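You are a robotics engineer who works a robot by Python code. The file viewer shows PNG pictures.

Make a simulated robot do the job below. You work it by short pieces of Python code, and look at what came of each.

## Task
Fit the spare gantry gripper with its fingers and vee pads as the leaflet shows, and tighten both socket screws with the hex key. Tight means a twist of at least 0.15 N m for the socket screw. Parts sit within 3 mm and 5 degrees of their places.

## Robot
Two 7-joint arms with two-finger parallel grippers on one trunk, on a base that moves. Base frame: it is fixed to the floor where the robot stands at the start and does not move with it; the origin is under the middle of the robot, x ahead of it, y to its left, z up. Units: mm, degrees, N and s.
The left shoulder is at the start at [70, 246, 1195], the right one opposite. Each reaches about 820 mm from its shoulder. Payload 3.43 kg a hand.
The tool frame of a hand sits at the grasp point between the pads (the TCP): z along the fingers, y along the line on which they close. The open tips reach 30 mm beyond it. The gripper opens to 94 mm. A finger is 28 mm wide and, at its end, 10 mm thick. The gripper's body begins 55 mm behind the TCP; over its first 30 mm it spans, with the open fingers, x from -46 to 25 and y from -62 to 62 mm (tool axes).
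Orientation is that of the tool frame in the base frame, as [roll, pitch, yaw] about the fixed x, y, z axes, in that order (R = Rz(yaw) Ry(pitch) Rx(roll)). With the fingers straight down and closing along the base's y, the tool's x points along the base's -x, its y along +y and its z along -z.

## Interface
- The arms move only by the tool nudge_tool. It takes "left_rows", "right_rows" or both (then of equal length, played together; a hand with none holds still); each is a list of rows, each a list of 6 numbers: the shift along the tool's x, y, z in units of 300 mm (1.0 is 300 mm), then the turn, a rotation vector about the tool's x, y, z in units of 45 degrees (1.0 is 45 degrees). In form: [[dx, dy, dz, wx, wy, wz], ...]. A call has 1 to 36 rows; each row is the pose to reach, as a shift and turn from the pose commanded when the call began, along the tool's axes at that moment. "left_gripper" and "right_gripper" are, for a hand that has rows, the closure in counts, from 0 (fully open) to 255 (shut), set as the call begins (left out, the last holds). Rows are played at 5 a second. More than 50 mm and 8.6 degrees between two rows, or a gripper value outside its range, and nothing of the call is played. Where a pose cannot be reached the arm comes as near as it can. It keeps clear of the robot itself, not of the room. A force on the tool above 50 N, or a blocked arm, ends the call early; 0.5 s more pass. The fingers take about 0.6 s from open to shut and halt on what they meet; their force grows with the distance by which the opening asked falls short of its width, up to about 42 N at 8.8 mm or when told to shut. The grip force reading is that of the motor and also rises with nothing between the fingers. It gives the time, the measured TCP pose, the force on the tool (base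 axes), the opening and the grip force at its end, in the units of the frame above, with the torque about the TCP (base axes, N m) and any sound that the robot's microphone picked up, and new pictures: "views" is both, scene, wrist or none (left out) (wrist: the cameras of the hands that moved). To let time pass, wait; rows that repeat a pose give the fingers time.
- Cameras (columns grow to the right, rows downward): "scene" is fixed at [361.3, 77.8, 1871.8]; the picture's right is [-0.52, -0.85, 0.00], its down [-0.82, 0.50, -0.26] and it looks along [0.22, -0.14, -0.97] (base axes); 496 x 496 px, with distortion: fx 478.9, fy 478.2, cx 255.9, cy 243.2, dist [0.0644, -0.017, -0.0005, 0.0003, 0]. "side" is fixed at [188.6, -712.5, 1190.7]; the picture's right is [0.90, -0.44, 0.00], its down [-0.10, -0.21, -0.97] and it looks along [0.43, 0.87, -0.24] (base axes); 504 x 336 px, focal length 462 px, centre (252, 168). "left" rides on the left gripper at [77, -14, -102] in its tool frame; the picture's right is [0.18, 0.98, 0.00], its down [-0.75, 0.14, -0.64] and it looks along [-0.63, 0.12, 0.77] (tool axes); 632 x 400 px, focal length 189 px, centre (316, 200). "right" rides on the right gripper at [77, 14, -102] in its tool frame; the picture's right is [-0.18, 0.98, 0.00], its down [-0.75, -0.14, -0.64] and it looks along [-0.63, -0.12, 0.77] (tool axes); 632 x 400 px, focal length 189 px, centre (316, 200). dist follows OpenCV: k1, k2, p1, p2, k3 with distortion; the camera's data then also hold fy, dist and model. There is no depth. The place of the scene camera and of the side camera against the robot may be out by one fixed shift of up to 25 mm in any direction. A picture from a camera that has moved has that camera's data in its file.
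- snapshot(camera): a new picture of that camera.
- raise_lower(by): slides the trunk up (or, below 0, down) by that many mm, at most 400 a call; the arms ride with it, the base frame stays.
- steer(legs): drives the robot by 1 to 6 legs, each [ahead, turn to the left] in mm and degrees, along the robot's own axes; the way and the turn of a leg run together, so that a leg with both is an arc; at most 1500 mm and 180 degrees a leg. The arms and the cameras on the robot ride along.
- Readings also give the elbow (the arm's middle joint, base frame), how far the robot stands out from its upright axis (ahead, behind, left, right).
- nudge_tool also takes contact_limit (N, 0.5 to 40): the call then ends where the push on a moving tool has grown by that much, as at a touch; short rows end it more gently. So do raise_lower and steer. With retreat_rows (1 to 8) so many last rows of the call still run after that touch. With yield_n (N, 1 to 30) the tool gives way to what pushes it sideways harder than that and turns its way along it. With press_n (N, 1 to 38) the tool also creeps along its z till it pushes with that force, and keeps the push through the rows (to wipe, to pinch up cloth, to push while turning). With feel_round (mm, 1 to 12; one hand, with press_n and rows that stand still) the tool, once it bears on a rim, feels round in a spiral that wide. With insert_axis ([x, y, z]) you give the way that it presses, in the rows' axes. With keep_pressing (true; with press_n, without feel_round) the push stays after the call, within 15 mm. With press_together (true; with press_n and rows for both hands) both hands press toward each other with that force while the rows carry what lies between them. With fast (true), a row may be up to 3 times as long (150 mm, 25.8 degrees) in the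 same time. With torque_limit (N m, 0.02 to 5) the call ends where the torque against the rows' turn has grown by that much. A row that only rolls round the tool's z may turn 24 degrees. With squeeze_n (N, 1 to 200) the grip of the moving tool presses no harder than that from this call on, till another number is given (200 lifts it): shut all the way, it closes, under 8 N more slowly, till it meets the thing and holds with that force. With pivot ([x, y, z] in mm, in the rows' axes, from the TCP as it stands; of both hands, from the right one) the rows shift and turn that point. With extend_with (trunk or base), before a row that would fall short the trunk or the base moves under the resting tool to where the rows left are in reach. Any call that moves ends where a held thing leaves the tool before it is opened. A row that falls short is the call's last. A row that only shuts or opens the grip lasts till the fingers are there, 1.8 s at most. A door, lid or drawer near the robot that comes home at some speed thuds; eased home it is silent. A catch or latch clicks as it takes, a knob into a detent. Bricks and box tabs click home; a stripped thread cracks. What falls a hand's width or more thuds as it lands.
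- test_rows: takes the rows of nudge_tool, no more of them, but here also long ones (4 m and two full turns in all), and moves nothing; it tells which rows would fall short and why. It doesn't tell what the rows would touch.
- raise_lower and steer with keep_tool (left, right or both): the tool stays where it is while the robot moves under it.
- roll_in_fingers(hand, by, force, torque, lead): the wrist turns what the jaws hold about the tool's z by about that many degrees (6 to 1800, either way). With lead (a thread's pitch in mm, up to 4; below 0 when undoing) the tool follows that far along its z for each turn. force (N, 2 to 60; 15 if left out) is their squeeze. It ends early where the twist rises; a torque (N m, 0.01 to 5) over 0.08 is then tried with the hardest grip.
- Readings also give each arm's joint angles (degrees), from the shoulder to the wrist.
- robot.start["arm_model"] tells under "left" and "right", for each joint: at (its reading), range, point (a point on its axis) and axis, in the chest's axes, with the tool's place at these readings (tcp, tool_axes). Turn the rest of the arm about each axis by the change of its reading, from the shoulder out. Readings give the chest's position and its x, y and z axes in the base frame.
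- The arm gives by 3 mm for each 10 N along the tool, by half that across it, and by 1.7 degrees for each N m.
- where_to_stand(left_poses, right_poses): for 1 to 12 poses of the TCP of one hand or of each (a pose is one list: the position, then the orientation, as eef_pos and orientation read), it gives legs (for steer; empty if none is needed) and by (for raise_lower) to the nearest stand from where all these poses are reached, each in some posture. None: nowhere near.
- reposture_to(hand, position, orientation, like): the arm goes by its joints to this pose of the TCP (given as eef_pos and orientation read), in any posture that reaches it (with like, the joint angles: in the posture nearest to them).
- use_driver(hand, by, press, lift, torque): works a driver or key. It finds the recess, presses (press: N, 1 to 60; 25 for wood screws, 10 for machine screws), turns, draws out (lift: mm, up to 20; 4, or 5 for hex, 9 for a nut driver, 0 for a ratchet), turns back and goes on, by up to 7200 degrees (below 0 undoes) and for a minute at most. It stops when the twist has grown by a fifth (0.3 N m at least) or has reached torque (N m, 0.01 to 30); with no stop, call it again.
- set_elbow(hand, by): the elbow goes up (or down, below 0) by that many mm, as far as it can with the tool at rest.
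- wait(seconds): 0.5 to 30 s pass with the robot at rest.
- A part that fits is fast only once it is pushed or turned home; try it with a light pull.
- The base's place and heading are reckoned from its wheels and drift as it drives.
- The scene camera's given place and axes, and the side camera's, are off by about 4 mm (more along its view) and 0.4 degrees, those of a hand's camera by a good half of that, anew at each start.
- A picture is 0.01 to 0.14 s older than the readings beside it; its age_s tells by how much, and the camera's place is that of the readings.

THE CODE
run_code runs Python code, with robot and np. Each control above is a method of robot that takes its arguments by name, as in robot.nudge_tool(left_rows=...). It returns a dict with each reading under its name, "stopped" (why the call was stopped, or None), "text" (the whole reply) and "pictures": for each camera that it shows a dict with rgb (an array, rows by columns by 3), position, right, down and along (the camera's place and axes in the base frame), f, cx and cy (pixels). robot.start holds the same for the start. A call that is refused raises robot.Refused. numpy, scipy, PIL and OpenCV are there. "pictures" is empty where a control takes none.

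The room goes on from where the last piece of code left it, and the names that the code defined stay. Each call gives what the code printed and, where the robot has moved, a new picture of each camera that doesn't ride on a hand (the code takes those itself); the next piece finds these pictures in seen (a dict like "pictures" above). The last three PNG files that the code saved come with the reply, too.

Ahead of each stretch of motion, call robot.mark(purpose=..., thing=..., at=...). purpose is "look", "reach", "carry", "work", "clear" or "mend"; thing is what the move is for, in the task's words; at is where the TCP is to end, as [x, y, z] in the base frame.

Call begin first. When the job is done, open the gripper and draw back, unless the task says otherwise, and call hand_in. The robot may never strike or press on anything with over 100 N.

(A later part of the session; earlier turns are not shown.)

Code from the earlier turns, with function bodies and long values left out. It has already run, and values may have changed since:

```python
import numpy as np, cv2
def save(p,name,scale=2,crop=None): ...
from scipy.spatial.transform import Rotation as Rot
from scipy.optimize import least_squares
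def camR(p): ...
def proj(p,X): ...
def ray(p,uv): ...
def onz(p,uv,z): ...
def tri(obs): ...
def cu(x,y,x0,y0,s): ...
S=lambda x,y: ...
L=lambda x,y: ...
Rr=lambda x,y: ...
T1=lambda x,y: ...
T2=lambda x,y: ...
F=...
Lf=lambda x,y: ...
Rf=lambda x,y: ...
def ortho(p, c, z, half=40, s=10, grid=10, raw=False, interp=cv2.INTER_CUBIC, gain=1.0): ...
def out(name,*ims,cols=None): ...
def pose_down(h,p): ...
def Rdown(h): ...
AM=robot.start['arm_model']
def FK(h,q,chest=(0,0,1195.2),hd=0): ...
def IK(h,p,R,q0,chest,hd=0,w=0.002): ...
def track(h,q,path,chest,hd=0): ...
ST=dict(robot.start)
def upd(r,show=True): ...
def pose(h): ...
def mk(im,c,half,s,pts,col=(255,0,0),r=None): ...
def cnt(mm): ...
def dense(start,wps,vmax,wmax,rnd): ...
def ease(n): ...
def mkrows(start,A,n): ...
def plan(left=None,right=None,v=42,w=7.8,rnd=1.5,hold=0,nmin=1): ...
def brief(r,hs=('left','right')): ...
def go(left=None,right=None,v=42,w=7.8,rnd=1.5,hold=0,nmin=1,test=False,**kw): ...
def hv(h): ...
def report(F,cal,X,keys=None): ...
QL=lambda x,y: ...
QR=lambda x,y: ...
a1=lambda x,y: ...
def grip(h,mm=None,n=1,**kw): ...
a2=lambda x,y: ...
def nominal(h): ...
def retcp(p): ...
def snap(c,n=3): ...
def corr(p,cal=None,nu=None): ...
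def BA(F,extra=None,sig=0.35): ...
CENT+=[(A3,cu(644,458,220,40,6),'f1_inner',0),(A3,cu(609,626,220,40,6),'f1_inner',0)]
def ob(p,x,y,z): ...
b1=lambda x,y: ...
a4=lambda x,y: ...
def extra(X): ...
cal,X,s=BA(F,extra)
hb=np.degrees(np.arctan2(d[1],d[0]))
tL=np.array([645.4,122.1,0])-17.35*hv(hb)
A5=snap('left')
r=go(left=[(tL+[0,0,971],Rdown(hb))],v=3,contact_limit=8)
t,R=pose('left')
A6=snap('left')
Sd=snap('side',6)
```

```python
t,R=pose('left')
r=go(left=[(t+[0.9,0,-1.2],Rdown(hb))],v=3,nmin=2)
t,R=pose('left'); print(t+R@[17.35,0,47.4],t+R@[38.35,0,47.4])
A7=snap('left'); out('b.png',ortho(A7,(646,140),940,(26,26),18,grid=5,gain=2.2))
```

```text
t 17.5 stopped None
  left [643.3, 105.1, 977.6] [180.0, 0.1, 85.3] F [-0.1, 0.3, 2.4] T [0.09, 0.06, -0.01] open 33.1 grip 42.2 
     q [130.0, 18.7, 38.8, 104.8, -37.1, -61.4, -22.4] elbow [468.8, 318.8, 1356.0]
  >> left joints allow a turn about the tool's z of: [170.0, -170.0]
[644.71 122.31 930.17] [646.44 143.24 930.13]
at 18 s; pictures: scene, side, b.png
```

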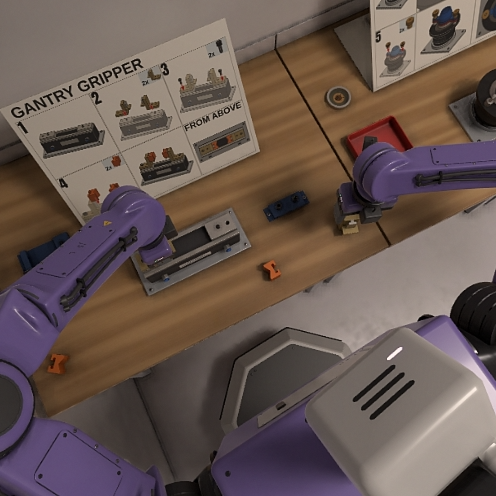

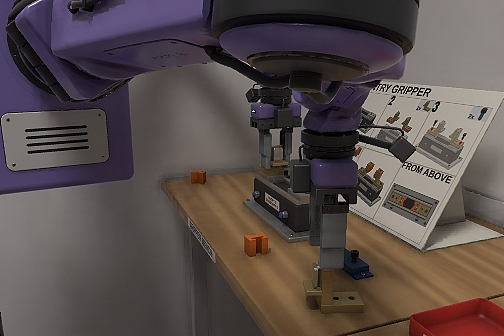

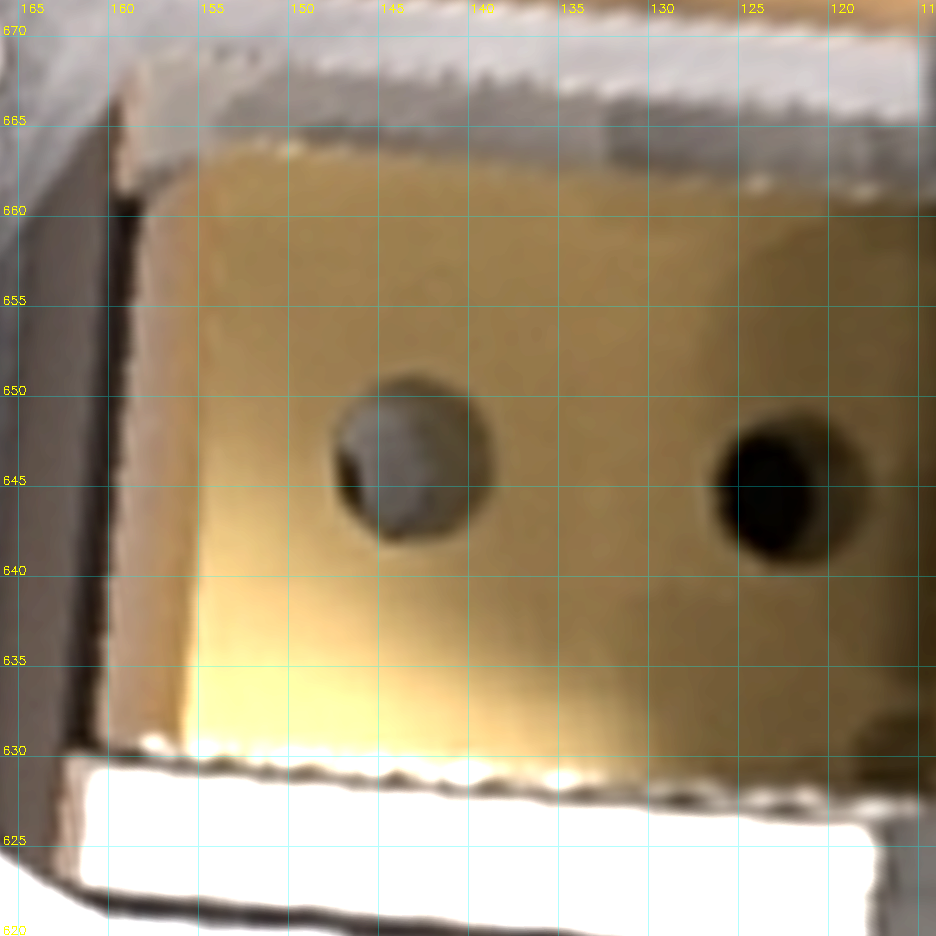

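```python
robot.mark(purpose='clear',thing='first finger',at=[643,105,1040])
r=grip('left',50)
A8=snap('left')
h2=np.degrees(np.arctan2(*(X['f2_outer']-X['f2_inner'])[1::-1]));print(h2)
h2=-23.6
g2=X['f2_inner']*[1,1,0]-17*hv(h2);print(g2)
robot.mark(purpose='reach',thing='second finger',at=[514,-264,897])
t,R=pose('left')
r=go(left=[(t+[0,0,65],Rdown(hb))],right=[(g2+[0,0,897],Rdown(h2))],v=25)
A9=snap('left');B2=snap('right')
save(A9,'a.png',6,(240,20,400,200)); save(B2,'b.png',6,(220,40,420,240))
```

```text
t 18.9 stopped None
  left [644.0, 104.7, 976.5] [-179.9, 0.1, 85.3] F [0.0, 0.7, -1.0] T [0.03, -0.03, 0.01] open 50.2 grip 0.0 
     q [130.0, 18.7, 38.8, 104.8, -37.1, -61.4, -22.4] elbow [468.8, 318.8, 1356.0]
  >> left joints allow a turn about the tool's z of: [170.0, -170.0]
-24.46162214971798
[ 514.17 -263.82    0.  ]
t 20.3 stopped None
  left [642.4, 104.6, 1041.9] [180.0, 0.1, 85.3] F [1.1, 0.3, -0.4] T [0.03, -0.01, 0.01] open 50.2 grip 0.1 
     q [137.4, 20.6, 41.0, 104.9, -28.6, -69.9, -22.8] elbow [443.4, 330.5, 1382.6]
  right [514.5, -263.5, 897.8] [179.9, 0.0, -23.8] F [-0.3, -0.2, -0.7] T [-0.01, 0.0, -0.01] open 58.0 grip 0.0 
     q [113.6, 73.6, 43.4, 135.0, -79.5, -81.3, -72.1] elbow [336.9, -520.2, 1212.2]
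  >> left joints allow a turn about the tool's z of: [210.0, -180.0]
  >> right joints allow a turn about the tool's z of: [250.0, -100.0]
at 20 s; pictures: scene, side, a.png, b.png
```

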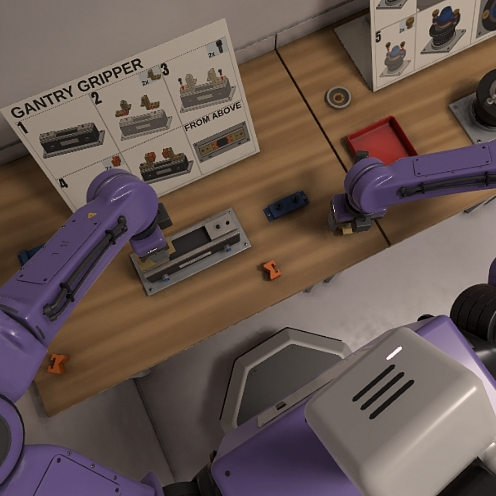

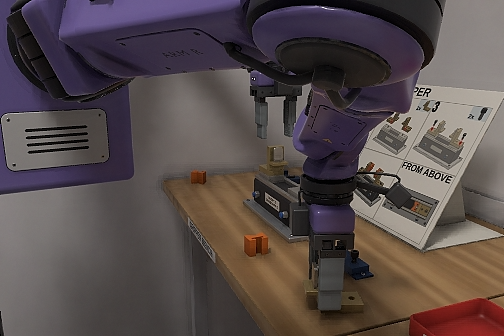

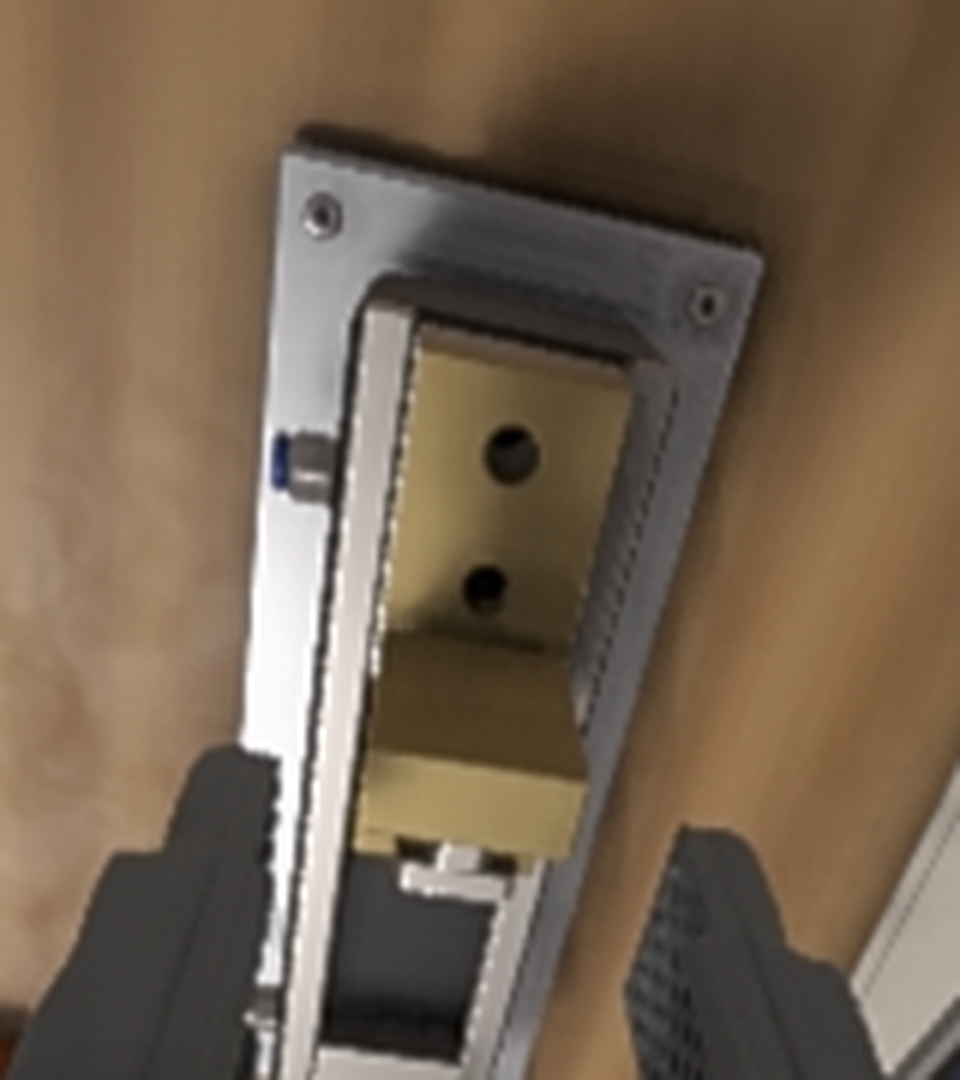

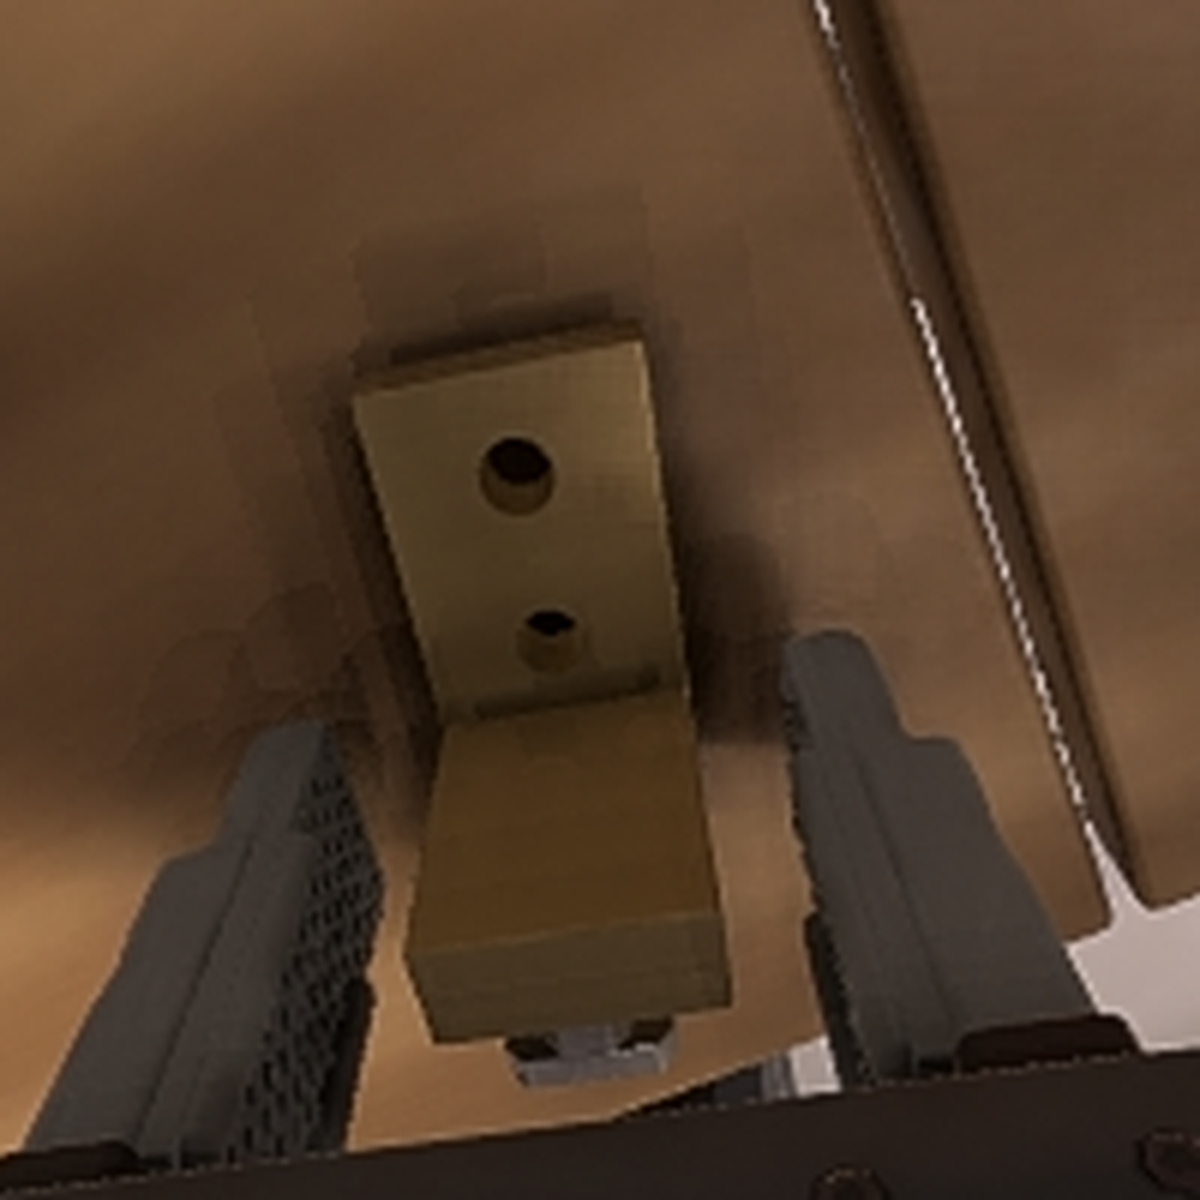

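```python
r=grip('right'); B3=snap('right'); save(B3,'b.png',6,(220,40,420,240))
CH=np.array([168.5,-0.5,1195.])
def IKe(h,p,R,q0,ey=None,ez=None,chest=None):
    chest=CH if chest is None else chest
    lo,hi=np.array(AM[h]['range']).T
    def res(q):
        t,Rt,pts=FK(h,q,chest)
        e=[0.05*(pts[3][1]-ey)] if ey is not None else ([0.05*(pts[3][2]-ez)] if ez is not None else [])
        return np.concatenate([t-p,200*Rot.from_matrix(Rt@R.T).as_rotvec(),0.002*(q-q0),e])
    s=least_squares(res,np.clip(q0,lo+1e-3,hi-1e-3),bounds=(lo,hi))
    return s.x,np.linalg.norm(s.fun[:6]),FK(h,s.x,chest)[2][3]
ql=np.array(ST['left_joint angles']); print(FK('left',ql,CH)[0],pose('left')[0])
for ey in (250,290,330):
    for z in (950,890):
        print(ey,z,*IKe('left',np.array([770,330,z]),Rdown(265),np.array([125,15,10,80,-10,-60,110.]),ey=ey))
def handover(K,hd,a):
    # K: middle of the left grip on the key; hd: heading of the bend-to-tip way; a: its dip
    k=hv(hd)*np.cos(np.radians(a))+[0,0,-np.sin(np.radians(a))]
    n=-hv(hd)*np.sin(np.radians(a))+[0,0,-np.cos(np.radians(a))]
    s=hv(hd-90)
    RL=np.stack([-k,np.cross(n,-k),n],1); RR=np.stack([-s,np.cross(k,-s),k],1)
    return (K-25*n,RL),(K-50*k,RR)
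for K in ([600,80,1100],[620,120,1080],[560,60,1100]):
  for hd in (85,60,40):
    for a in (30,45,60):
        (pl,RL),(pr,RR)=handover(np.array(K,float),hd,a)
        A=IKe('left',pl,RL,np.array([125,15,10,80,-10,-60,110.]),ey=310);B=IKe('right',pr,RR,np.array([120,20,50,90,-30,-60,80.]))
        print(K,hd,a,'L',A[0].round(),'%.1f'%A[1],A[2].round(),'R',B[0].round(),'%.1f'%B[1],B[2].round())
```

```text
t 20.9 stopped None
  right [514.8, -263.1, 897.8] [-180.0, 0.0, -23.8] F [0.5, 0.5, 0.8] T [0.02, 0.02, -0.01] open 33.1 grip 41.6 
     q [113.6, 73.6, 43.4, 134.9, -79.5, -81.2, -72.1] elbow [336.9, -520.2, 1212.2]
  >> right joints allow a turn about the tool's z of: [250.0, -100.0]
[ 642.02  106.32 1041.59] [ 642.4  104.8 1041.6]
250 950 [121.64  -0.74 -15.37  71.73  33.52 -61.04  83.16] 0.00020151760980064896 [ 499.97  250.06 1322.7 ]
250 890 [113.38  -0.79 -15.9   68.24  35.1  -55.83  80.19] 0.00023203672127070782 [ 515.56  250.07 1283.86]
290 950 [123.19   8.36  -3.89  71.73  14.36 -59.73  92.95] 0.0001144032709709406 [ 494.08  290.03 1326.99]
290 890 [114.95   8.4   -3.46  68.24  13.8  -54.16  90.65] 0.00013069741343152901 [ 510.34  290.04 1288.98]
330 950 [122.85  17.68   7.88  71.73  -3.89 -61.63 103.7 ] 3.6776806535319794e-05 [ 487.11  330.01 1320.75]
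330 890 [114.45  17.82   9.34  68.24  -6.62 -56.06 102.23] 4.041209370567125e-05 [ 502.76  330.01 1283.17]
[600, 80, 1100] 85 30 L [163.  15.  18. 115.  30. -57. 104.] 0.0 [ 348.  310. 1457.] R [114.  45.  70. 120. -39. -27.  60.] 0.0 [ 449. -430. 1277.]
[600, 80, 1100] 85 45 L [161.  14.   9. 117.  54. -62.  82.] 0.0 [ 356.  310. 1453.] R [126.  35.  65. 115. -35. -39.  74.] 0.0 [ 450. -389. 1335.]
[600, 80, 1100] 85 60 L [156.  13.   3. 117.  75. -74.  68.] 0.0 [ 380.  310. 1441.] R [133.  23.  64. 106. -28. -55.  83.] 0.0 [ 449. -337. 1374.]
[600, 80, 1100] 60 30 L [154.  15.  23. 104.  28. -75.  94.] 0.0 [ 387.  310. 1437.] R [  99.   46.   87.  135. -113.  -46.  151.] 0.0 [ 459. -434. 1227.]
[600, 80, 1100] 60 45 L [150.  14.  16. 101.  47. -83.  83.] 0.0 [ 405.  310. 1425.] R [159.  15.  43. 126. -29.  -9.  91.] 0.0 [ 361. -302. 1453.]
[600, 80, 1100] 60 60 L [143.  14.  11.  98.  64. -95.  78.] 0.0 [ 430.  310. 1404.] R [151.  15.  53. 114. -31. -39. 108.] 0.0 [ 394. -298. 1436.]
[600, 80, 1100] 40 30 L [146.  16.  30.  96.  24. -88.  89.] 0.0 [ 418.  310. 1415.] R [  57.   25.  119.  138. -121. -102.  172.] 0.0 [ 475. -346. 1058.]
[600, 80, 1100] 40 45 L [ 140.   15.   26.   89.   40. -100.   86.] 0.0 [ 442.  310. 1393.] R [170.   3.  46. 128. -79. -12. 172.] 1.9 [ 309. -238. 1477.]
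[600, 80, 1100] 40 60 L [ 132.   15.   24.   83.   56. -113.   87.] 0.0 [ 467.  310. 1364.] R [165.   1.  47. 116. -21. -32. 124.] 0.0 [ 331. -231. 1471.]
[620, 120, 1080] 85 30 L [160.  14.  11. 112.  33. -59.  96.] 0.0 [ 362.  310. 1451.] R [110.  35.  70. 113. -41. -23.  60.] 0.0 [ 479. -392. 1270.]
[620, 120, 1080] 85 45 L [157.  13.   3. 113.  57. -67.  77.] 0.0 [ 376.  310. 1444.] R [122.  26.  66. 107. -36. -36.  73.] 0.0 [ 476. -349. 1329.]
[620, 120, 1080] 85 60 L [151.  12.  -3. 111.  77. -81.  66.] 0.0 [ 402.  310. 1427.] R [128.  15.  64.  98. -29. -53.  82.] 0.0 [ 471. -296. 1363.]
[620, 120, 1080] 60 30 L [152.  14.  16. 101.  31. -77.  87.] 0.0 [ 397.  310. 1430.] R [148.  11.  42. 127. -23.  21.  65.] 0.0 [ 409. -281. 1428.]
[620, 120, 1080] 60 45 L [146.  14.  10.  97.  49. -88.  78.] 0.0 [ 420.  310. 1414.] R [154.   6.  44. 118. -27.  -6.  90.] 0.0 [ 386. -255. 1446.]
[620, 120, 1080] 60 60 L [ 139.   13.    6.   92.   67. -102.   76.] 0.0 [ 446.  310. 1389.] R [146.   6.  53. 106. -30. -37. 108.] 0.0 [ 416. -254. 1425.]
[620, 120, 1080] 40 30 L [145.  15.  22.  93.  26. -90.  82.] 0.0 [ 424.  310. 1410.] R [169. -13.  45. 130.   3.  31.  77.] 0.0 [ 312. -160. 1463.]
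[620, 120, 1080] 40 45 L [ 137.   15.   20.   85.   43. -104.   81.] 0.0 [ 451.  310. 1383.] R [170. -11.  44. 120. -76.  -3. 172.] 1.9 [ 308. -169. 1467.]
[620, 120, 1080] 40 60 L [ 129.   15.   18.   78.   60. -120.   86.] 0.0 [ 477.  310. 1349.] R [160.  -7.  48. 107. -21. -31. 125.] 0.0 [ 354. -190. 1456.]
[560, 60, 1100] 85 30 L [168.  15.  21. 123.  30. -53. 105.] 0.0 [ 324.  310. 1466.] R [119.  51.  65. 130. -42. -24.  63.] 0.0 [ 422. -454. 1284.]
[560, 60, 1100] 85 45 L [167.  14.  12. 125.  55. -57.  80.] 0.0 [ 332.  310. 1463.] R [131.  40.  63. 125. -38. -37.  77.] 0.0 [ 425. -414. 1342.]
[560, 60, 1100] 85 60 L [161.  13.   5. 126.  76. -68.  64.] 0.0 [ 357.  310. 1453.] R [138.  29.  63. 117. -30. -52.  86.] 0.0 [ 428. -363. 1383.]
[560, 60, 1100] 60 30 L [159.  15.  25. 113.  28. -69.  95.] 0.0 [ 366.  310. 1449.] R [ 100.   52.   87.  144. -114.  -48.  156.] 0.0 [ 439. -455. 1229.]
[560, 60, 1100] 60 45 L [155.  15.  18. 111.  47. -77.  81.] 0.0 [ 384.  310. 1439.] R [142.  36.  60. 135. -80. -33. 144.] 0.0 [ 404. -395. 1383.]
[560, 60, 1100] 60 60 L [149.  14.  13. 108.  63. -88.  74.] 0.0 [ 410.  310. 1421.] R [157.  19.  52. 124. -31. -36. 110.] 0.0 [ 364. -317. 1448.]
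[560, 60, 1100] 40 30 L [151.  16.  31. 105.  24. -82.  89.] 0.0 [ 399.  310. 1429.] R [  45.   18.  125.  144. -119. -118.  172.] 12.4 [ 449. -313. 1006.]
[560, 60, 1100] 40 45 L [145.  15.  27.  99.  39. -93.  84.] 0.0 [ 423.  310. 1411.] R [170.  12.  50. 136. -77. -20. 172.] 8.8 [ 307. -286. 1475.]
[560, 60, 1100] 40 60 L [ 137.   15.   24.   94.   54. -104.   83.] 0.0 [ 449.  310. 1385.] R [170.   7.  50. 125. -26. -32. 131.] 0.0 [ 307. -258. 1478.]
at 21 s; pictures: scene, side, b.png
```

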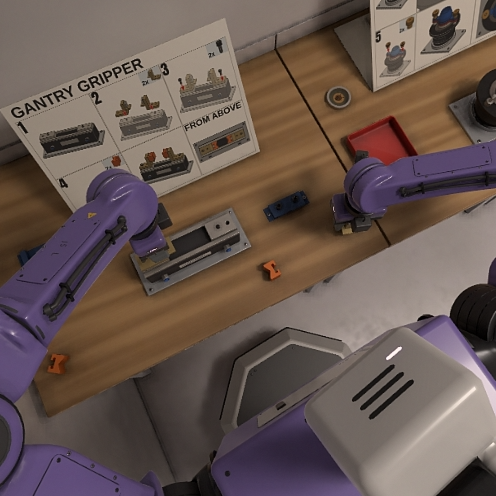

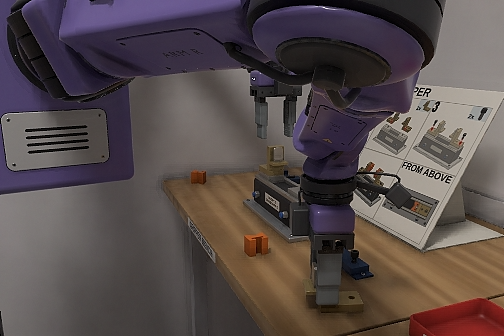

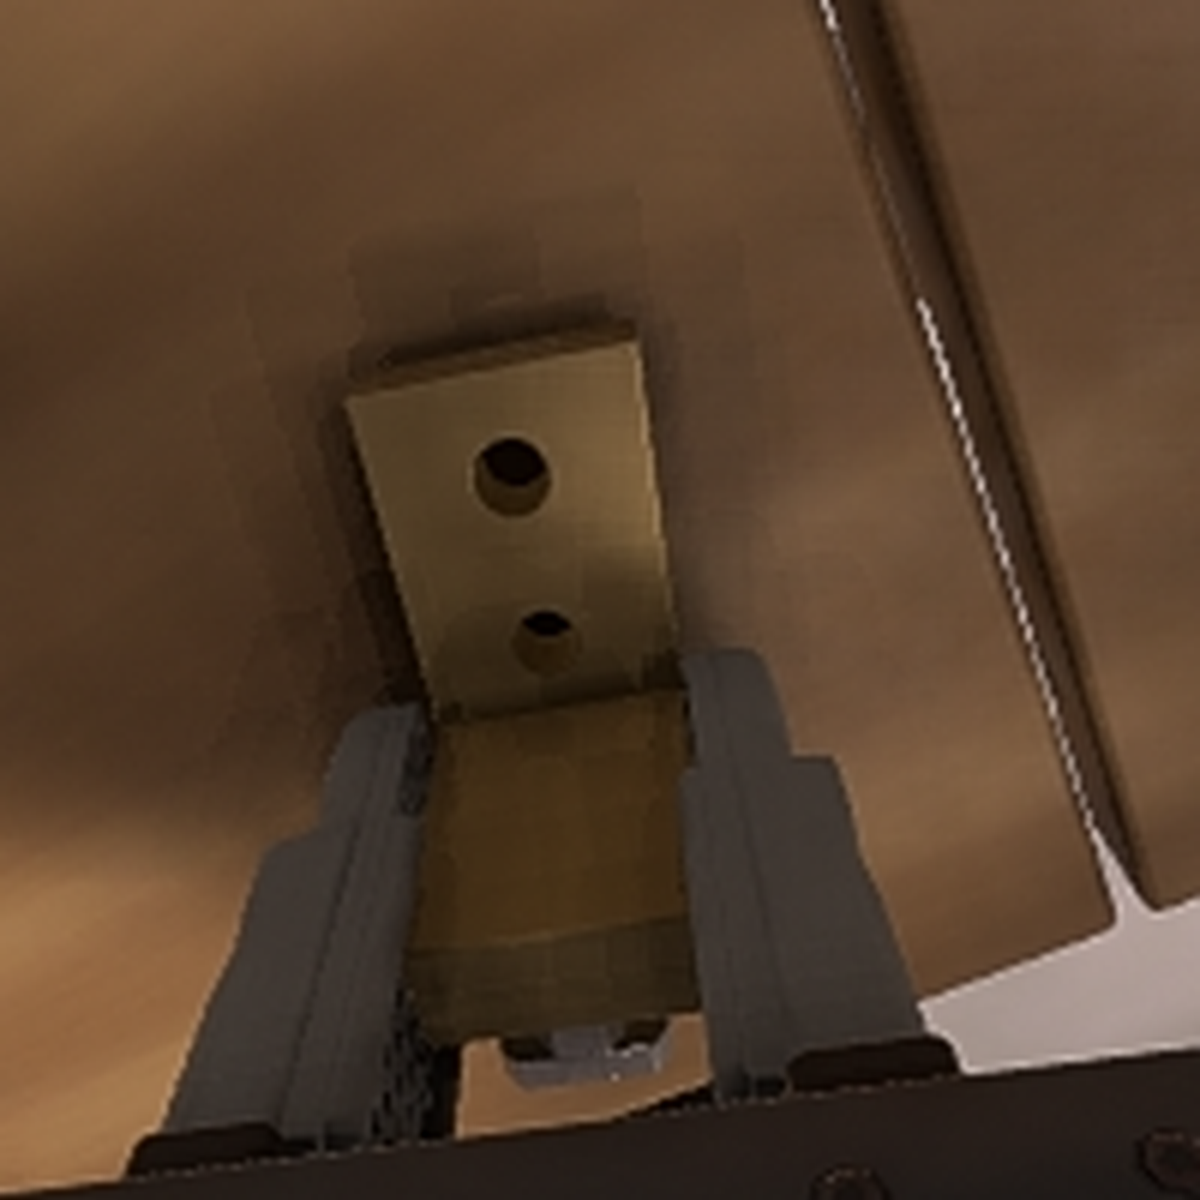

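```python
b2=lambda x,y:(B2,cu(x,y,220,40,6)); a9=lambda x,y:(A9,cu(x,y,240,20,6))
for k,o in {'f2_outer':[b2(517,476)],'f2_inner':[b2(552,641)],'f2foot1':[b2(641,340)],'f2foot2':[b2(354,399)],'f2tD':[b2(721,912)],'f2tC':[b2(407,956)],'f2tB':[b2(436,1043)],'f2tA':[b2(732,1005)],
  'bolt2':[a9(321,215),(A7 if 0 else A6,cu(128,89,270,50,8)),(A5,cu(154,84,270,50,8))]}.items(): F[k]=F[k]+o
F['bolt4']=[a9(705,304),(A6,cu(779,230,270,50,8)),(A5,cu(777,221,270,50,8)),a4(955,148)]
F['L_outer']=[a9(513,455),(A6,cu(460,531,270,50,8))];F['L_inner']=[a9(486,591),(A6,cu(413,755,270,50,8))]
CENT+=[(B3,cu(513,477,220,40,6),'f2_inner',0),(B3,cu(547,643,220,40,6),'f2_inner',0)]
def extra(X): return [(X['f1_outer'][2]-X['f1_inner'][2])/.2,(X['f1_outer'][2]-X['f2_outer'][2])/.3,(X['f2_inner'][2]-X['f2_outer'][2])/.2,(X['holeL'][2]-X['holeR'][2])/.3,(X['f1root1'][2]-X['f1_inner'][2])/.3,(X['f1root2'][2]-X['f1_inner'][2])/.3,
   (X['L_outer'][2]-X['f1_inner'][2]-80.2)/.3,(X['L_inner'][2]-X['f1_inner'][2]-80.2)/.3,(X['bolt4'][2]-X['bolt2'][2])/.3,(X['bolt3'][2]-X['bolt1'][2])/.3,(X['bolt1'][2]-X['bolt2'][2])/.3]
cal,X,s=BA(F,extra); print(cal); report(F,cal,X,[k for k in F if k.startswith(('hole','pin','f2_','screw','bolt','L_','key'))])
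zf=X['f2_inner'][2]
for nm,(x,y) in {'outer':(513,477),'inner':(547,643),'c1':(637,340),'c2':(346,402)}.items():
    Y=onz(corr(B3),cu(x,y,220,40,6),zf); print(nm,Y,B3['tcp'][1].T@(Y-B3['tcp'][0]))
qk=IKe('left',np.array([770,328,965]),Rdown(265),np.array([125,15,10,80,-10,-60,110.]),ey=280)[0]
for u_ in np.linspace(0,1,11):
    t,R,pts=FK('left',ql+(qk-ql)*u_,CH); print(t.round(),'tip',(t+R[:,2]*30).round(),'cam',(t+R@[90,-14,-102]).round(),'elb',pts[3].round())
```

```text
{'scene': array([ 0.01,  0.97,  5.5 ,  0.21, -0.44,  0.11]), 'side': array([ 0.6 , -1.16, -1.38,  0.38,  0.26, -0.15]), 'left': array([-0.91,  0.46, -0.22,  0.02,  0.25, -0.06]), 'right': array([ 1.4 , -1.45, -0.85,  0.21,  0.07,  0.22]), 'shift': array([ -1.77,  -6.9 , -13.65]), 'drift': array([ 0.89,  0.17, -0.01])}
holeR [631.57 -36.79 927.36] [('si', [-0.0, -0.3]), ('le', [0.1, -0.1]), ('ri', [-0.2, -0.2]), ('le', [0.1, 0.1]), ('ri', [-0.4, -0.2]), ('ri', [-0.1, 0.2])]
pinR [633.62 -15.58 932.15] [('si', [-0.2, 0.1]), ('le', [0.0, -0.0]), ('ri', [-0.0, 0.3]), ('le', [-0.0, 0.0])]
holeL [646.83 142.87 927.45] [('si', [0.0, 0.1]), ('le', [-0.0, -0.2]), ('ri', [-0.0, -0.2]), ('sc', [0.1, -0.2]), ('le', [0.1, 0.2]), ('le', [0.0, -0.0])]
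pinL [644.9  122.03 931.81] [('si', [-0.0, 0.4]), ('le', [0.0, -0.0]), ('ri', [0.2, 0.1]), ('sc', [0.1, -0.2]), ('le', [0.3, 0.0]), ('le', [0.0, 0.1])]
f2_outer [ 548.85 -279.36  859.86] [('si', [0.2, -0.0]), ('le', [0.0, 0.2]), ('sc', [0.2, 0.1]), ('ri', [-0.1, -0.2]), ('ri', [-0.1, 0.1]), ('ri', [-0.0, 0.0])]
screwA [ 621.67 -156.27  878.62] [('si', [0.1, 0.7]), ('le', [-0.2, 0.1]), ('sc', [-0.0, -0.2]), ('le', [-0.1, 0.1]), ('ri', [0.7, 0.5]), ('ri', [0.1, 0.3])]
screwB [ 618.   -196.15  879.38] [('si', [-0.2, 0.4]), ('le', [0.5, -0.0]), ('sc', [0.3, -0.1]), ('le', [-0.3, -0.2]), ('ri', [0.4, 0.1]), ('ri', [-0.1, -0.1])]
keytip [771.4  370.41 866.9 ] [('ri', [-0.1, 0.2]), ('sc', [0.0, 0.2])]
keyshort [796.65 277.51 863.63] [('ri', [-0.0, 0.1]), ('sc', [-0.0, 0.1])]
bolt1 [589.99 -53.54 858.84] [('le', [0.5, 0.2]), ('ri', [0.5, -0.1]), ('le', [-0.2, -0.1]), ('ri', [0.2, -0.1]), ('le', [-0.3, -0.4]), ('ri', [-0.1, -0.6])]
bolt2 [608.18 166.05 858.8 ] [('le', [-0.2, 0.1]), ('ri', [0.1, 0.0]), ('si', [0.0, -0.1]), ('le', [0.7, -0.0]), ('le', [-0.2, 0.1]), ('le', [0.3, 0.2]), ('le', [0.1, -0.0]), ('le', [-0.1, -0.2])]
f2_inner [ 529.6  -270.78  859.86] [('ri', [0.2, 0.1]), ('ri', [0.0, 0.2]), ('si', [0.1, 0.1]), ('ri', [-0.1, 0.1])]
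bolt3 [669.57 -59.86 858.78] [('ri', [0.0, -0.0]), ('ri', [-0.0, 0.3]), ('le', [0.1, -0.4]), ('si', [0.1, -0.5])]
bolt4 [688.58 159.39 858.82] [('le', [0.4, 0.2]), ('le', [-0.0, -0.1]), ('le', [0.1, -0.1]), ('le', [-0.3, 0.0])]
L_outer [646.73 143.19 940.09] [('le', [-0.1, -0.1]), ('le', [0.0, 0.1])]
L_inner [644.91 122.11 940.08] [('le', [-0.0, -0.2]), ('le', [0.0, 0.2])]
outer [ 549.31 -278.35  859.86] [37.74  0.03 37.94]
inner [ 530.01 -269.64  859.86] [16.56 -0.16 37.94]
c1 [ 553.32 -298.31  859.86] [49.45 16.67 37.94]
c2 [ 566.68 -267.49  859.86] [ 49.24 -16.92  37.94]
[ 642.  106. 1042.] tip [ 642.  106. 1012.] cam [ 635.  197. 1144.] elb [ 443.  330. 1384.]
[ 652.  125. 1024.] tip [650. 124. 994.] cam [ 622.  209. 1127.] elb [ 449.  324. 1380.]
[ 662.  144. 1008.] tip [659. 143. 978.] cam [ 612.  213. 1115.] elb [ 455.  319. 1375.]
[673. 164. 994.] tip [669. 164. 964.] cam [ 608.  212. 1104.] elb [ 461.  314. 1370.]
[685. 186. 982.] tip [680. 185. 952.] cam [ 611.  207. 1095.] elb [ 466.  309. 1365.]
[697. 208. 972.] tip [693. 207. 942.] cam [ 623.  202. 1087.] elb [ 471.  304. 1360.]
[710. 232. 965.] tip [706. 231. 935.] cam [ 643.  198. 1079.] elb [ 475.  299. 1355.]
[724. 256. 960.] tip [720. 255. 930.] cam [ 670.  198. 1072.] elb [ 480.  295. 1350.]
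[739. 280. 958.] tip [736. 279. 929.] cam [ 703.  205. 1067.] elb [ 484.  290. 1345.]
[754. 304. 960.] tip [753. 304. 930.] cam [ 739.  218. 1065.] elb [ 488.  285. 1340.]
[770. 328. 965.] tip [770. 328. 935.] cam [ 776.  237. 1067.] elb [ 491.  280. 1336.]
at 21 s; pictures: none, as the robot has not moved
```

```python
pk=np.array([768,326,1030.])
qk=IKe('left',pk,Rdown(265),np.array([125,15,10,80,-10,-60,110.]),ey=275)[0]
for u_ in np.linspace(0,1,6):
    t,R,pts=FK('left',ql+(qk-ql)*u_,CH); print('tip',(t+R[:,2]*30).round(),'elb',pts[3].round())
robot.mark(purpose='reach',thing='hex key',at=[768,326,1030])
r=upd(robot.reposture_to(hand='left',position=pk.tolist(),orientation=[180,0,-95],like=[float(x) for x in qk]),False); brief(r,['left']); print(r['stands out'])
hR=hb+180
pR=X['holeR']*[1,1,0]-21*hv(hR); print(pR)
robot.mark(purpose='carry',thing='second finger',at=[635,1,978])
wr=[(np.array([517,-261,955.]),Rdown(336)),(np.array([560,-160,1010.]),Rdown(305)),(pR-(16.6+40)*hv(hR)+[0,0,1002],Rdown(hR))]
go(right=wr,test=True)
r=go(right=wr)
B4=snap('right');A10=snap('left'); save(B4,'a.png',6,(220,0,420,200)); save(A10,'b.png',2)
```

```text
tip [ 642.  106. 1012.] elb [ 443.  330. 1384.]
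tip [659. 147. 988.] elb [ 451.  318. 1381.]
tip [680. 190. 973.] elb [ 457.  307. 1377.]
tip [705. 236. 970.] elb [ 463.  296. 1374.]
tip [735. 281. 978.] elb [ 467.  286. 1371.]
tip [ 768.  326. 1000.] elb [ 471.  275. 1368.]
t 23.4 stopped None
  left [768.1, 326.4, 1031.2] [179.7, 0.0, -95.1] F [0.3, 0.3, 1.0] T [0.0, 0.02, 0.0] open 50.2 grip 0.0 
     q [132.4, 5.0, -7.7, 73.4, 21.8, -69.5, 94.1] elbow [470.7, 273.0, 1366.5]
[649.0, 272.0, 379.0, 592.0]
[633.36 -15.87   0.  ]
13 every row is in reach
t 26.5 stopped None
  right [636.8, 41.6, 1002.3] [-179.8, 0.3, -94.9] F [0.0, -0.2, -1.2] T [0.03, 0.01, 0.01] open 33.2 grip 42.8 
     q [117.6, 3.9, 59.3, 88.3, -36.9, -77.2, 6.2] elbow [502.5, -241.5, 1313.2]
  >> right joints allow a turn about the tool's z of: [130.0, -220.0]
at 27 s; pictures: scene, side, a.png, b.png
```

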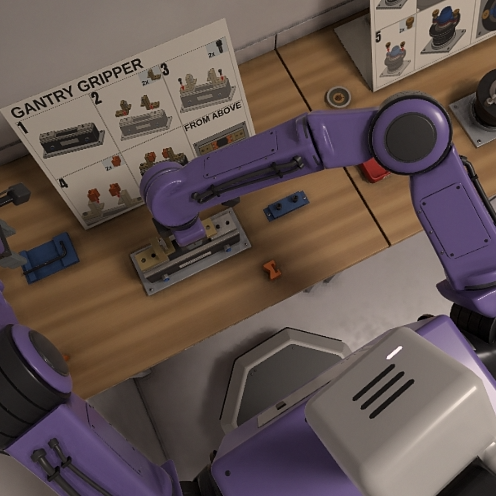

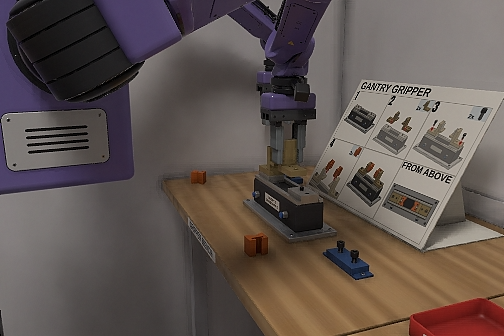

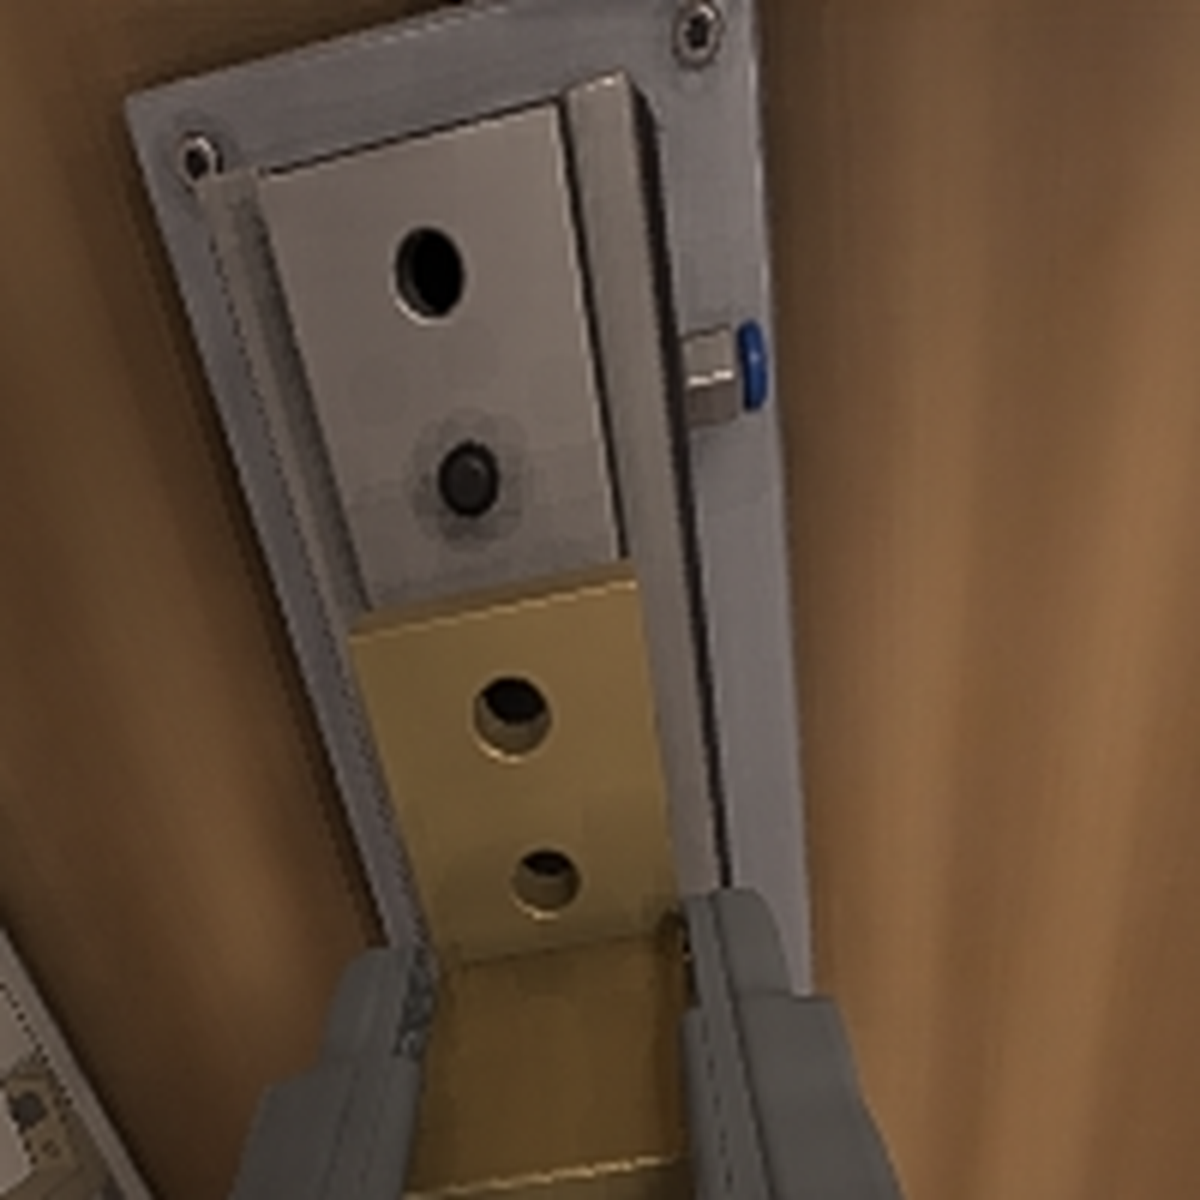

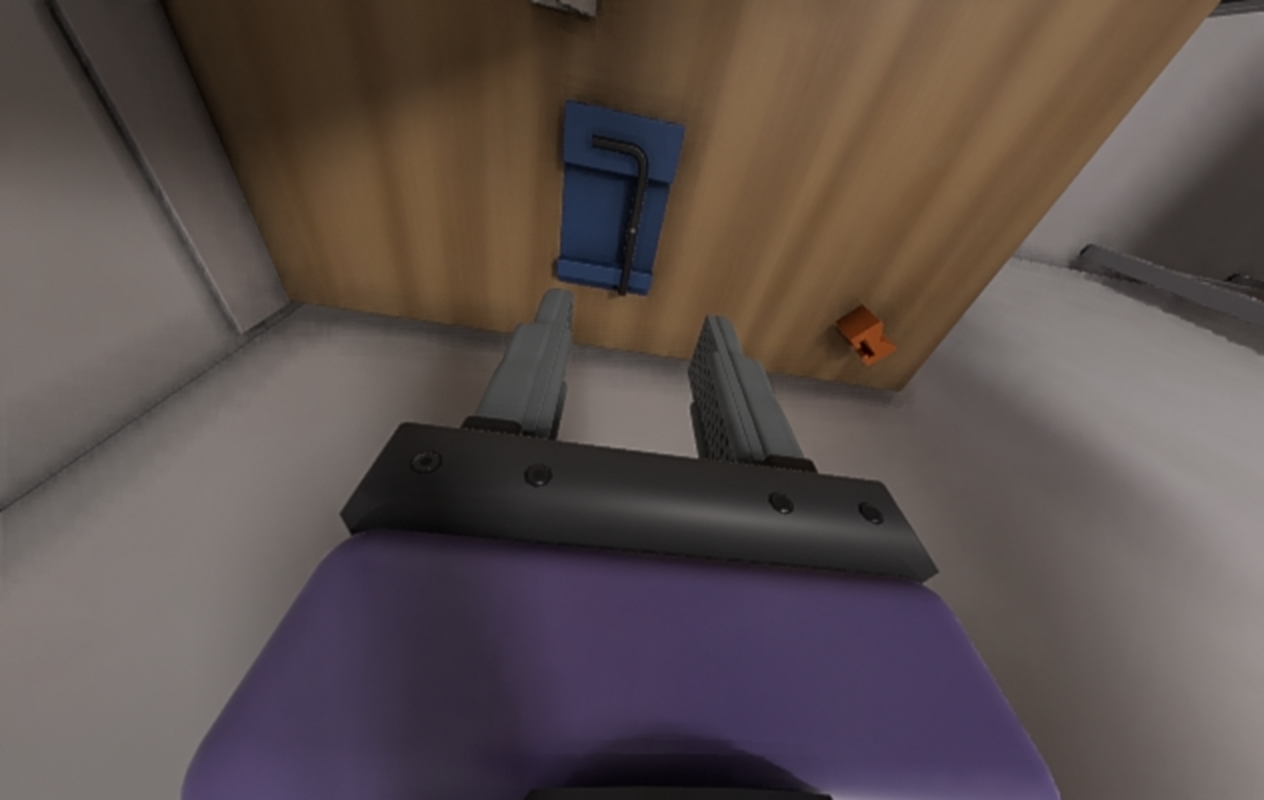

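```python
b4=lambda x,y:(B4,cu(x,y,220,0,6))
F['holeR'].append(b4(429,275)); F['pinR'].append(b4(468,479)); F['bolt1'].append(b4(697,33)); F['bolt3'].append(b4(199,158))
cal,X,s=BA(F,extra); print(cal); report(F,cal,X,['holeR','pinR','holeL','pinL','L_outer','L_inner','bolt1','bolt3'])
zf=X['f2_inner'][2]
for nm,(x,y) in {'outer':(513,477),'inner':(547,643)}.items():
    Y=onz(corr(B3),cu(x,y,220,40,6),zf); print(nm,Y,B3['tcp'][1].T@(Y-B3['tcp'][0]))
for z in (927.5,930): print(z,onz(corr(B4),b4(429,275)[1],z),onz(corr(B4),b4(468,479)[1],z+4))
out('a.png',ortho(B4,(632.5,-26),929,(24,24),20,grid=5,gain=2))
```

```text
{'scene': array([-0.05,  0.98,  6.16,  0.17, -0.44,  0.07]), 'side': array([ 0.58, -1.21, -1.58,  0.39,  0.2 , -0.18]), 'left': array([-0.96,  0.58, -0.08,  0.04,  0.25, -0.13]), 'right': array([ 1.46, -1.45, -0.92,  0.19,  0.09,  0.13]), 'shift': array([ -2.09,  -6.65, -13.44]), 'drift': array([ 0.93, -0.25,  0.01])}
holeR [632.17 -36.91 927.21] [('si', [0.0, -0.3]), ('le', [0.1, -0.0]), ('ri', [-0.2, -0.2]), ('le', [0.1, 0.3]), ('ri', [-0.5, -0.1]), ('ri', [-0.2, 0.2]), ('ri', [0.2, -0.1])]
pinR [634.01 -16.21 932.18] [('si', [-0.1, 0.1]), ('le', [-0.1, -0.0]), ('ri', [-0.2, 0.3]), ('le', [-0.3, 0.0]), ('ri', [0.1, 0.2])]
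holeL [647.15 142.6  927.34] [('si', [-0.1, 0.2]), ('le', [-0.0, -0.3]), ('ri', [-0.1, -0.4]), ('sc', [0.2, -0.1]), ('le', [0.1, 0.1]), ('le', [0.1, -0.0])]
pinL [645.19 121.76 931.9 ] [('si', [-0.1, 0.4]), ('le', [0.0, -0.1]), ('ri', [0.2, -0.0]), ('sc', [0.1, -0.2]), ('le', [0.3, -0.0]), ('le', [0.1, 0.1])]
L_outer [646.84 142.92 940.08] [('le', [-0.1, -0.1]), ('le', [0.1, 0.1])]
L_inner [645.01 121.83 940.06] [('le', [-0.0, -0.2]), ('le', [0.0, 0.2])]
bolt1 [590.5  -53.41 858.85] [('le', [0.6, 0.3]), ('ri', [0.7, -0.0]), ('le', [-0.0, 0.0]), ('ri', [0.3, -0.0]), ('le', [-0.1, -0.3]), ('ri', [-0.3, -0.4]), ('ri', [0.1, -0.3])]
bolt3 [669.91 -60.63 858.9 ] [('ri', [0.2, -0.1]), ('ri', [-0.2, 0.3]), ('le', [-0.1, -0.4]), ('si', [0.2, -0.5]), ('ri', [0.0, 0.2])]
outer [ 549.33 -278.49  859.8 ] [37.8   0.15 38.  ]
inner [ 530.03 -269.74  859.8 ] [16.61 -0.07 38.  ]
927.5 [632.3 -36.9 927.5] [634.13 -16.26 931.5 ]
930 [632.04 -36.88 930.  ] [633.84 -16.54 934.  ]
at 27 s; pictures: a.png
```

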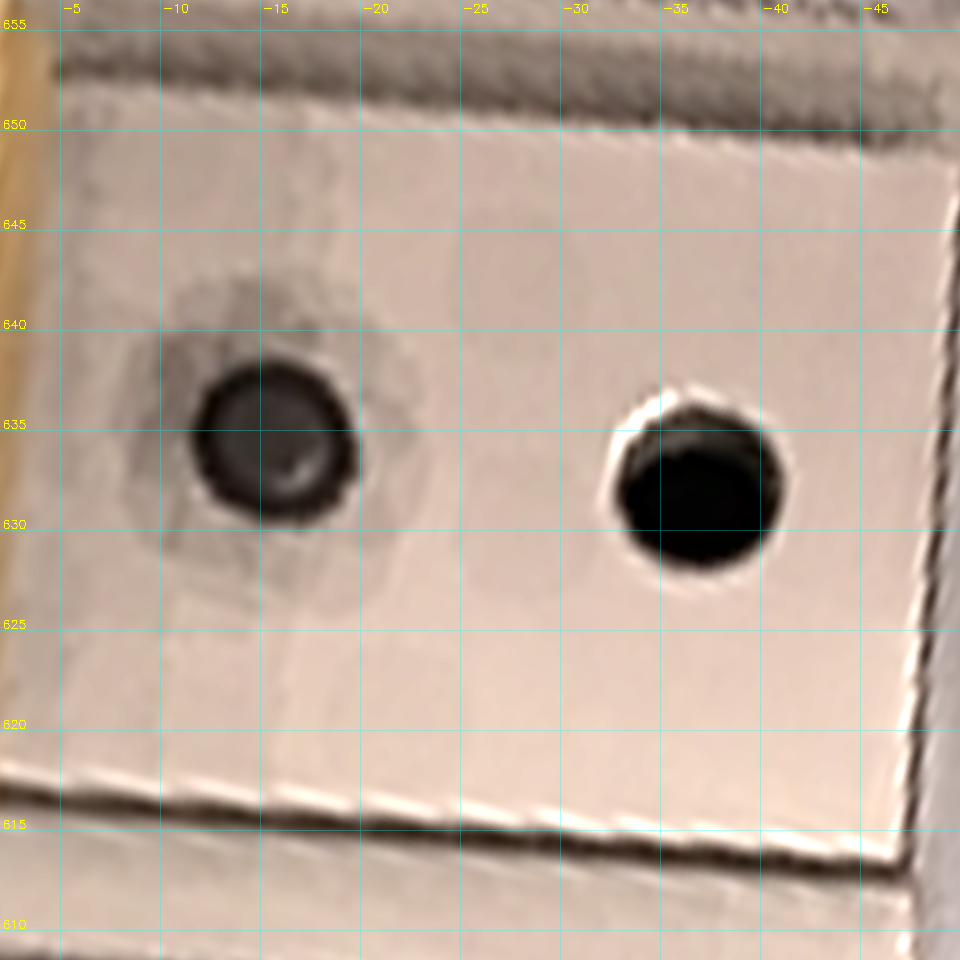

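```python
tR=np.array([634.0,-16.1,0])-16.65*hv(hR)
r=go(right=[(tR-6*hv(hR)+[0,0,998],Rdown(hR)),(tR+[0,0,989],Rdown(hR))],v=20)
t,R=pose('right'); print(t+R@[16.65,0,49])
```

```text
t 27.9 stopped None
  right [635.4, 0.3, 989.2] [179.8, -0.2, -94.6] F [0.1, -0.5, -1.8] T [0.0, 0.03, 0.0] open 33.2 grip 42.1 
     q [118.0, 10.4, 57.1, 94.5, -40.3, -75.3, 4.7] elbow [501.7, -275.9, 1316.5]
  >> right joints allow a turn about the tool's z of: [160.0, -220.0]
[633.88 -16.45 940.26]
at 28 s; pictures: scene, side
```

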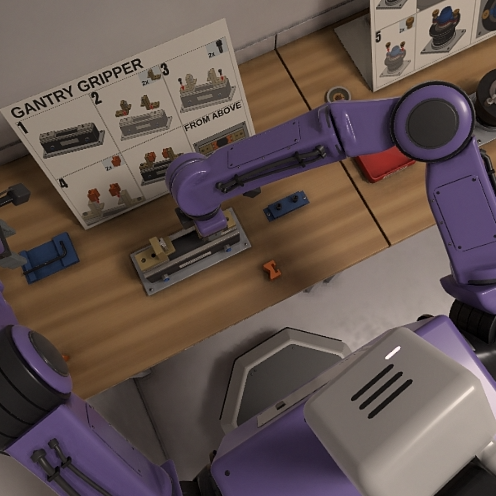

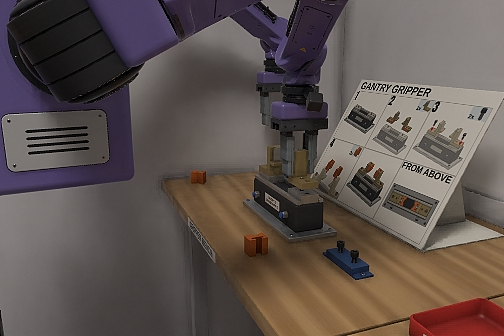

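```python
r=go(right=[(tR+[0,0,974],Rdown(hR))],v=3,contact_limit=8)
t,R=pose('right'); print(t+R@[16.65,0,49],t+R@[37.7,0,49])
B5=snap('right'); out('a.png',ortho(B5,(632.5,-30),940,(26,26),18,grid=5,gain=2))
```

```text
t 30.2 stopped stopped in row 8 (right hand): the force on the tool changed by as much as was asked; the commanded pose now lies on the row's line, as far along as the tool got
  right [635.4, 1.7, 977.7] [179.9, -0.2, -94.6] F [0.4, -0.5, 1.7] T [0.04, -0.02, -0.03] open 33.2 grip 42.4 
     q [117.0, 9.8, 56.2, 94.3, -41.6, -73.7, 4.5] elbow [503.5, -274.9, 1311.1]
  >> right joints allow a turn about the tool's z of: [160.0, -200.0]
  >> stopped in row 8 (right hand): the force on the tool changed by as much as was asked; the commanded pose now lies on the row's line, as far along as the tool got
[633.97 -15.06 928.76] [632.28 -36.04 928.83]
at 30 s; pictures: scene, side, a.png
```

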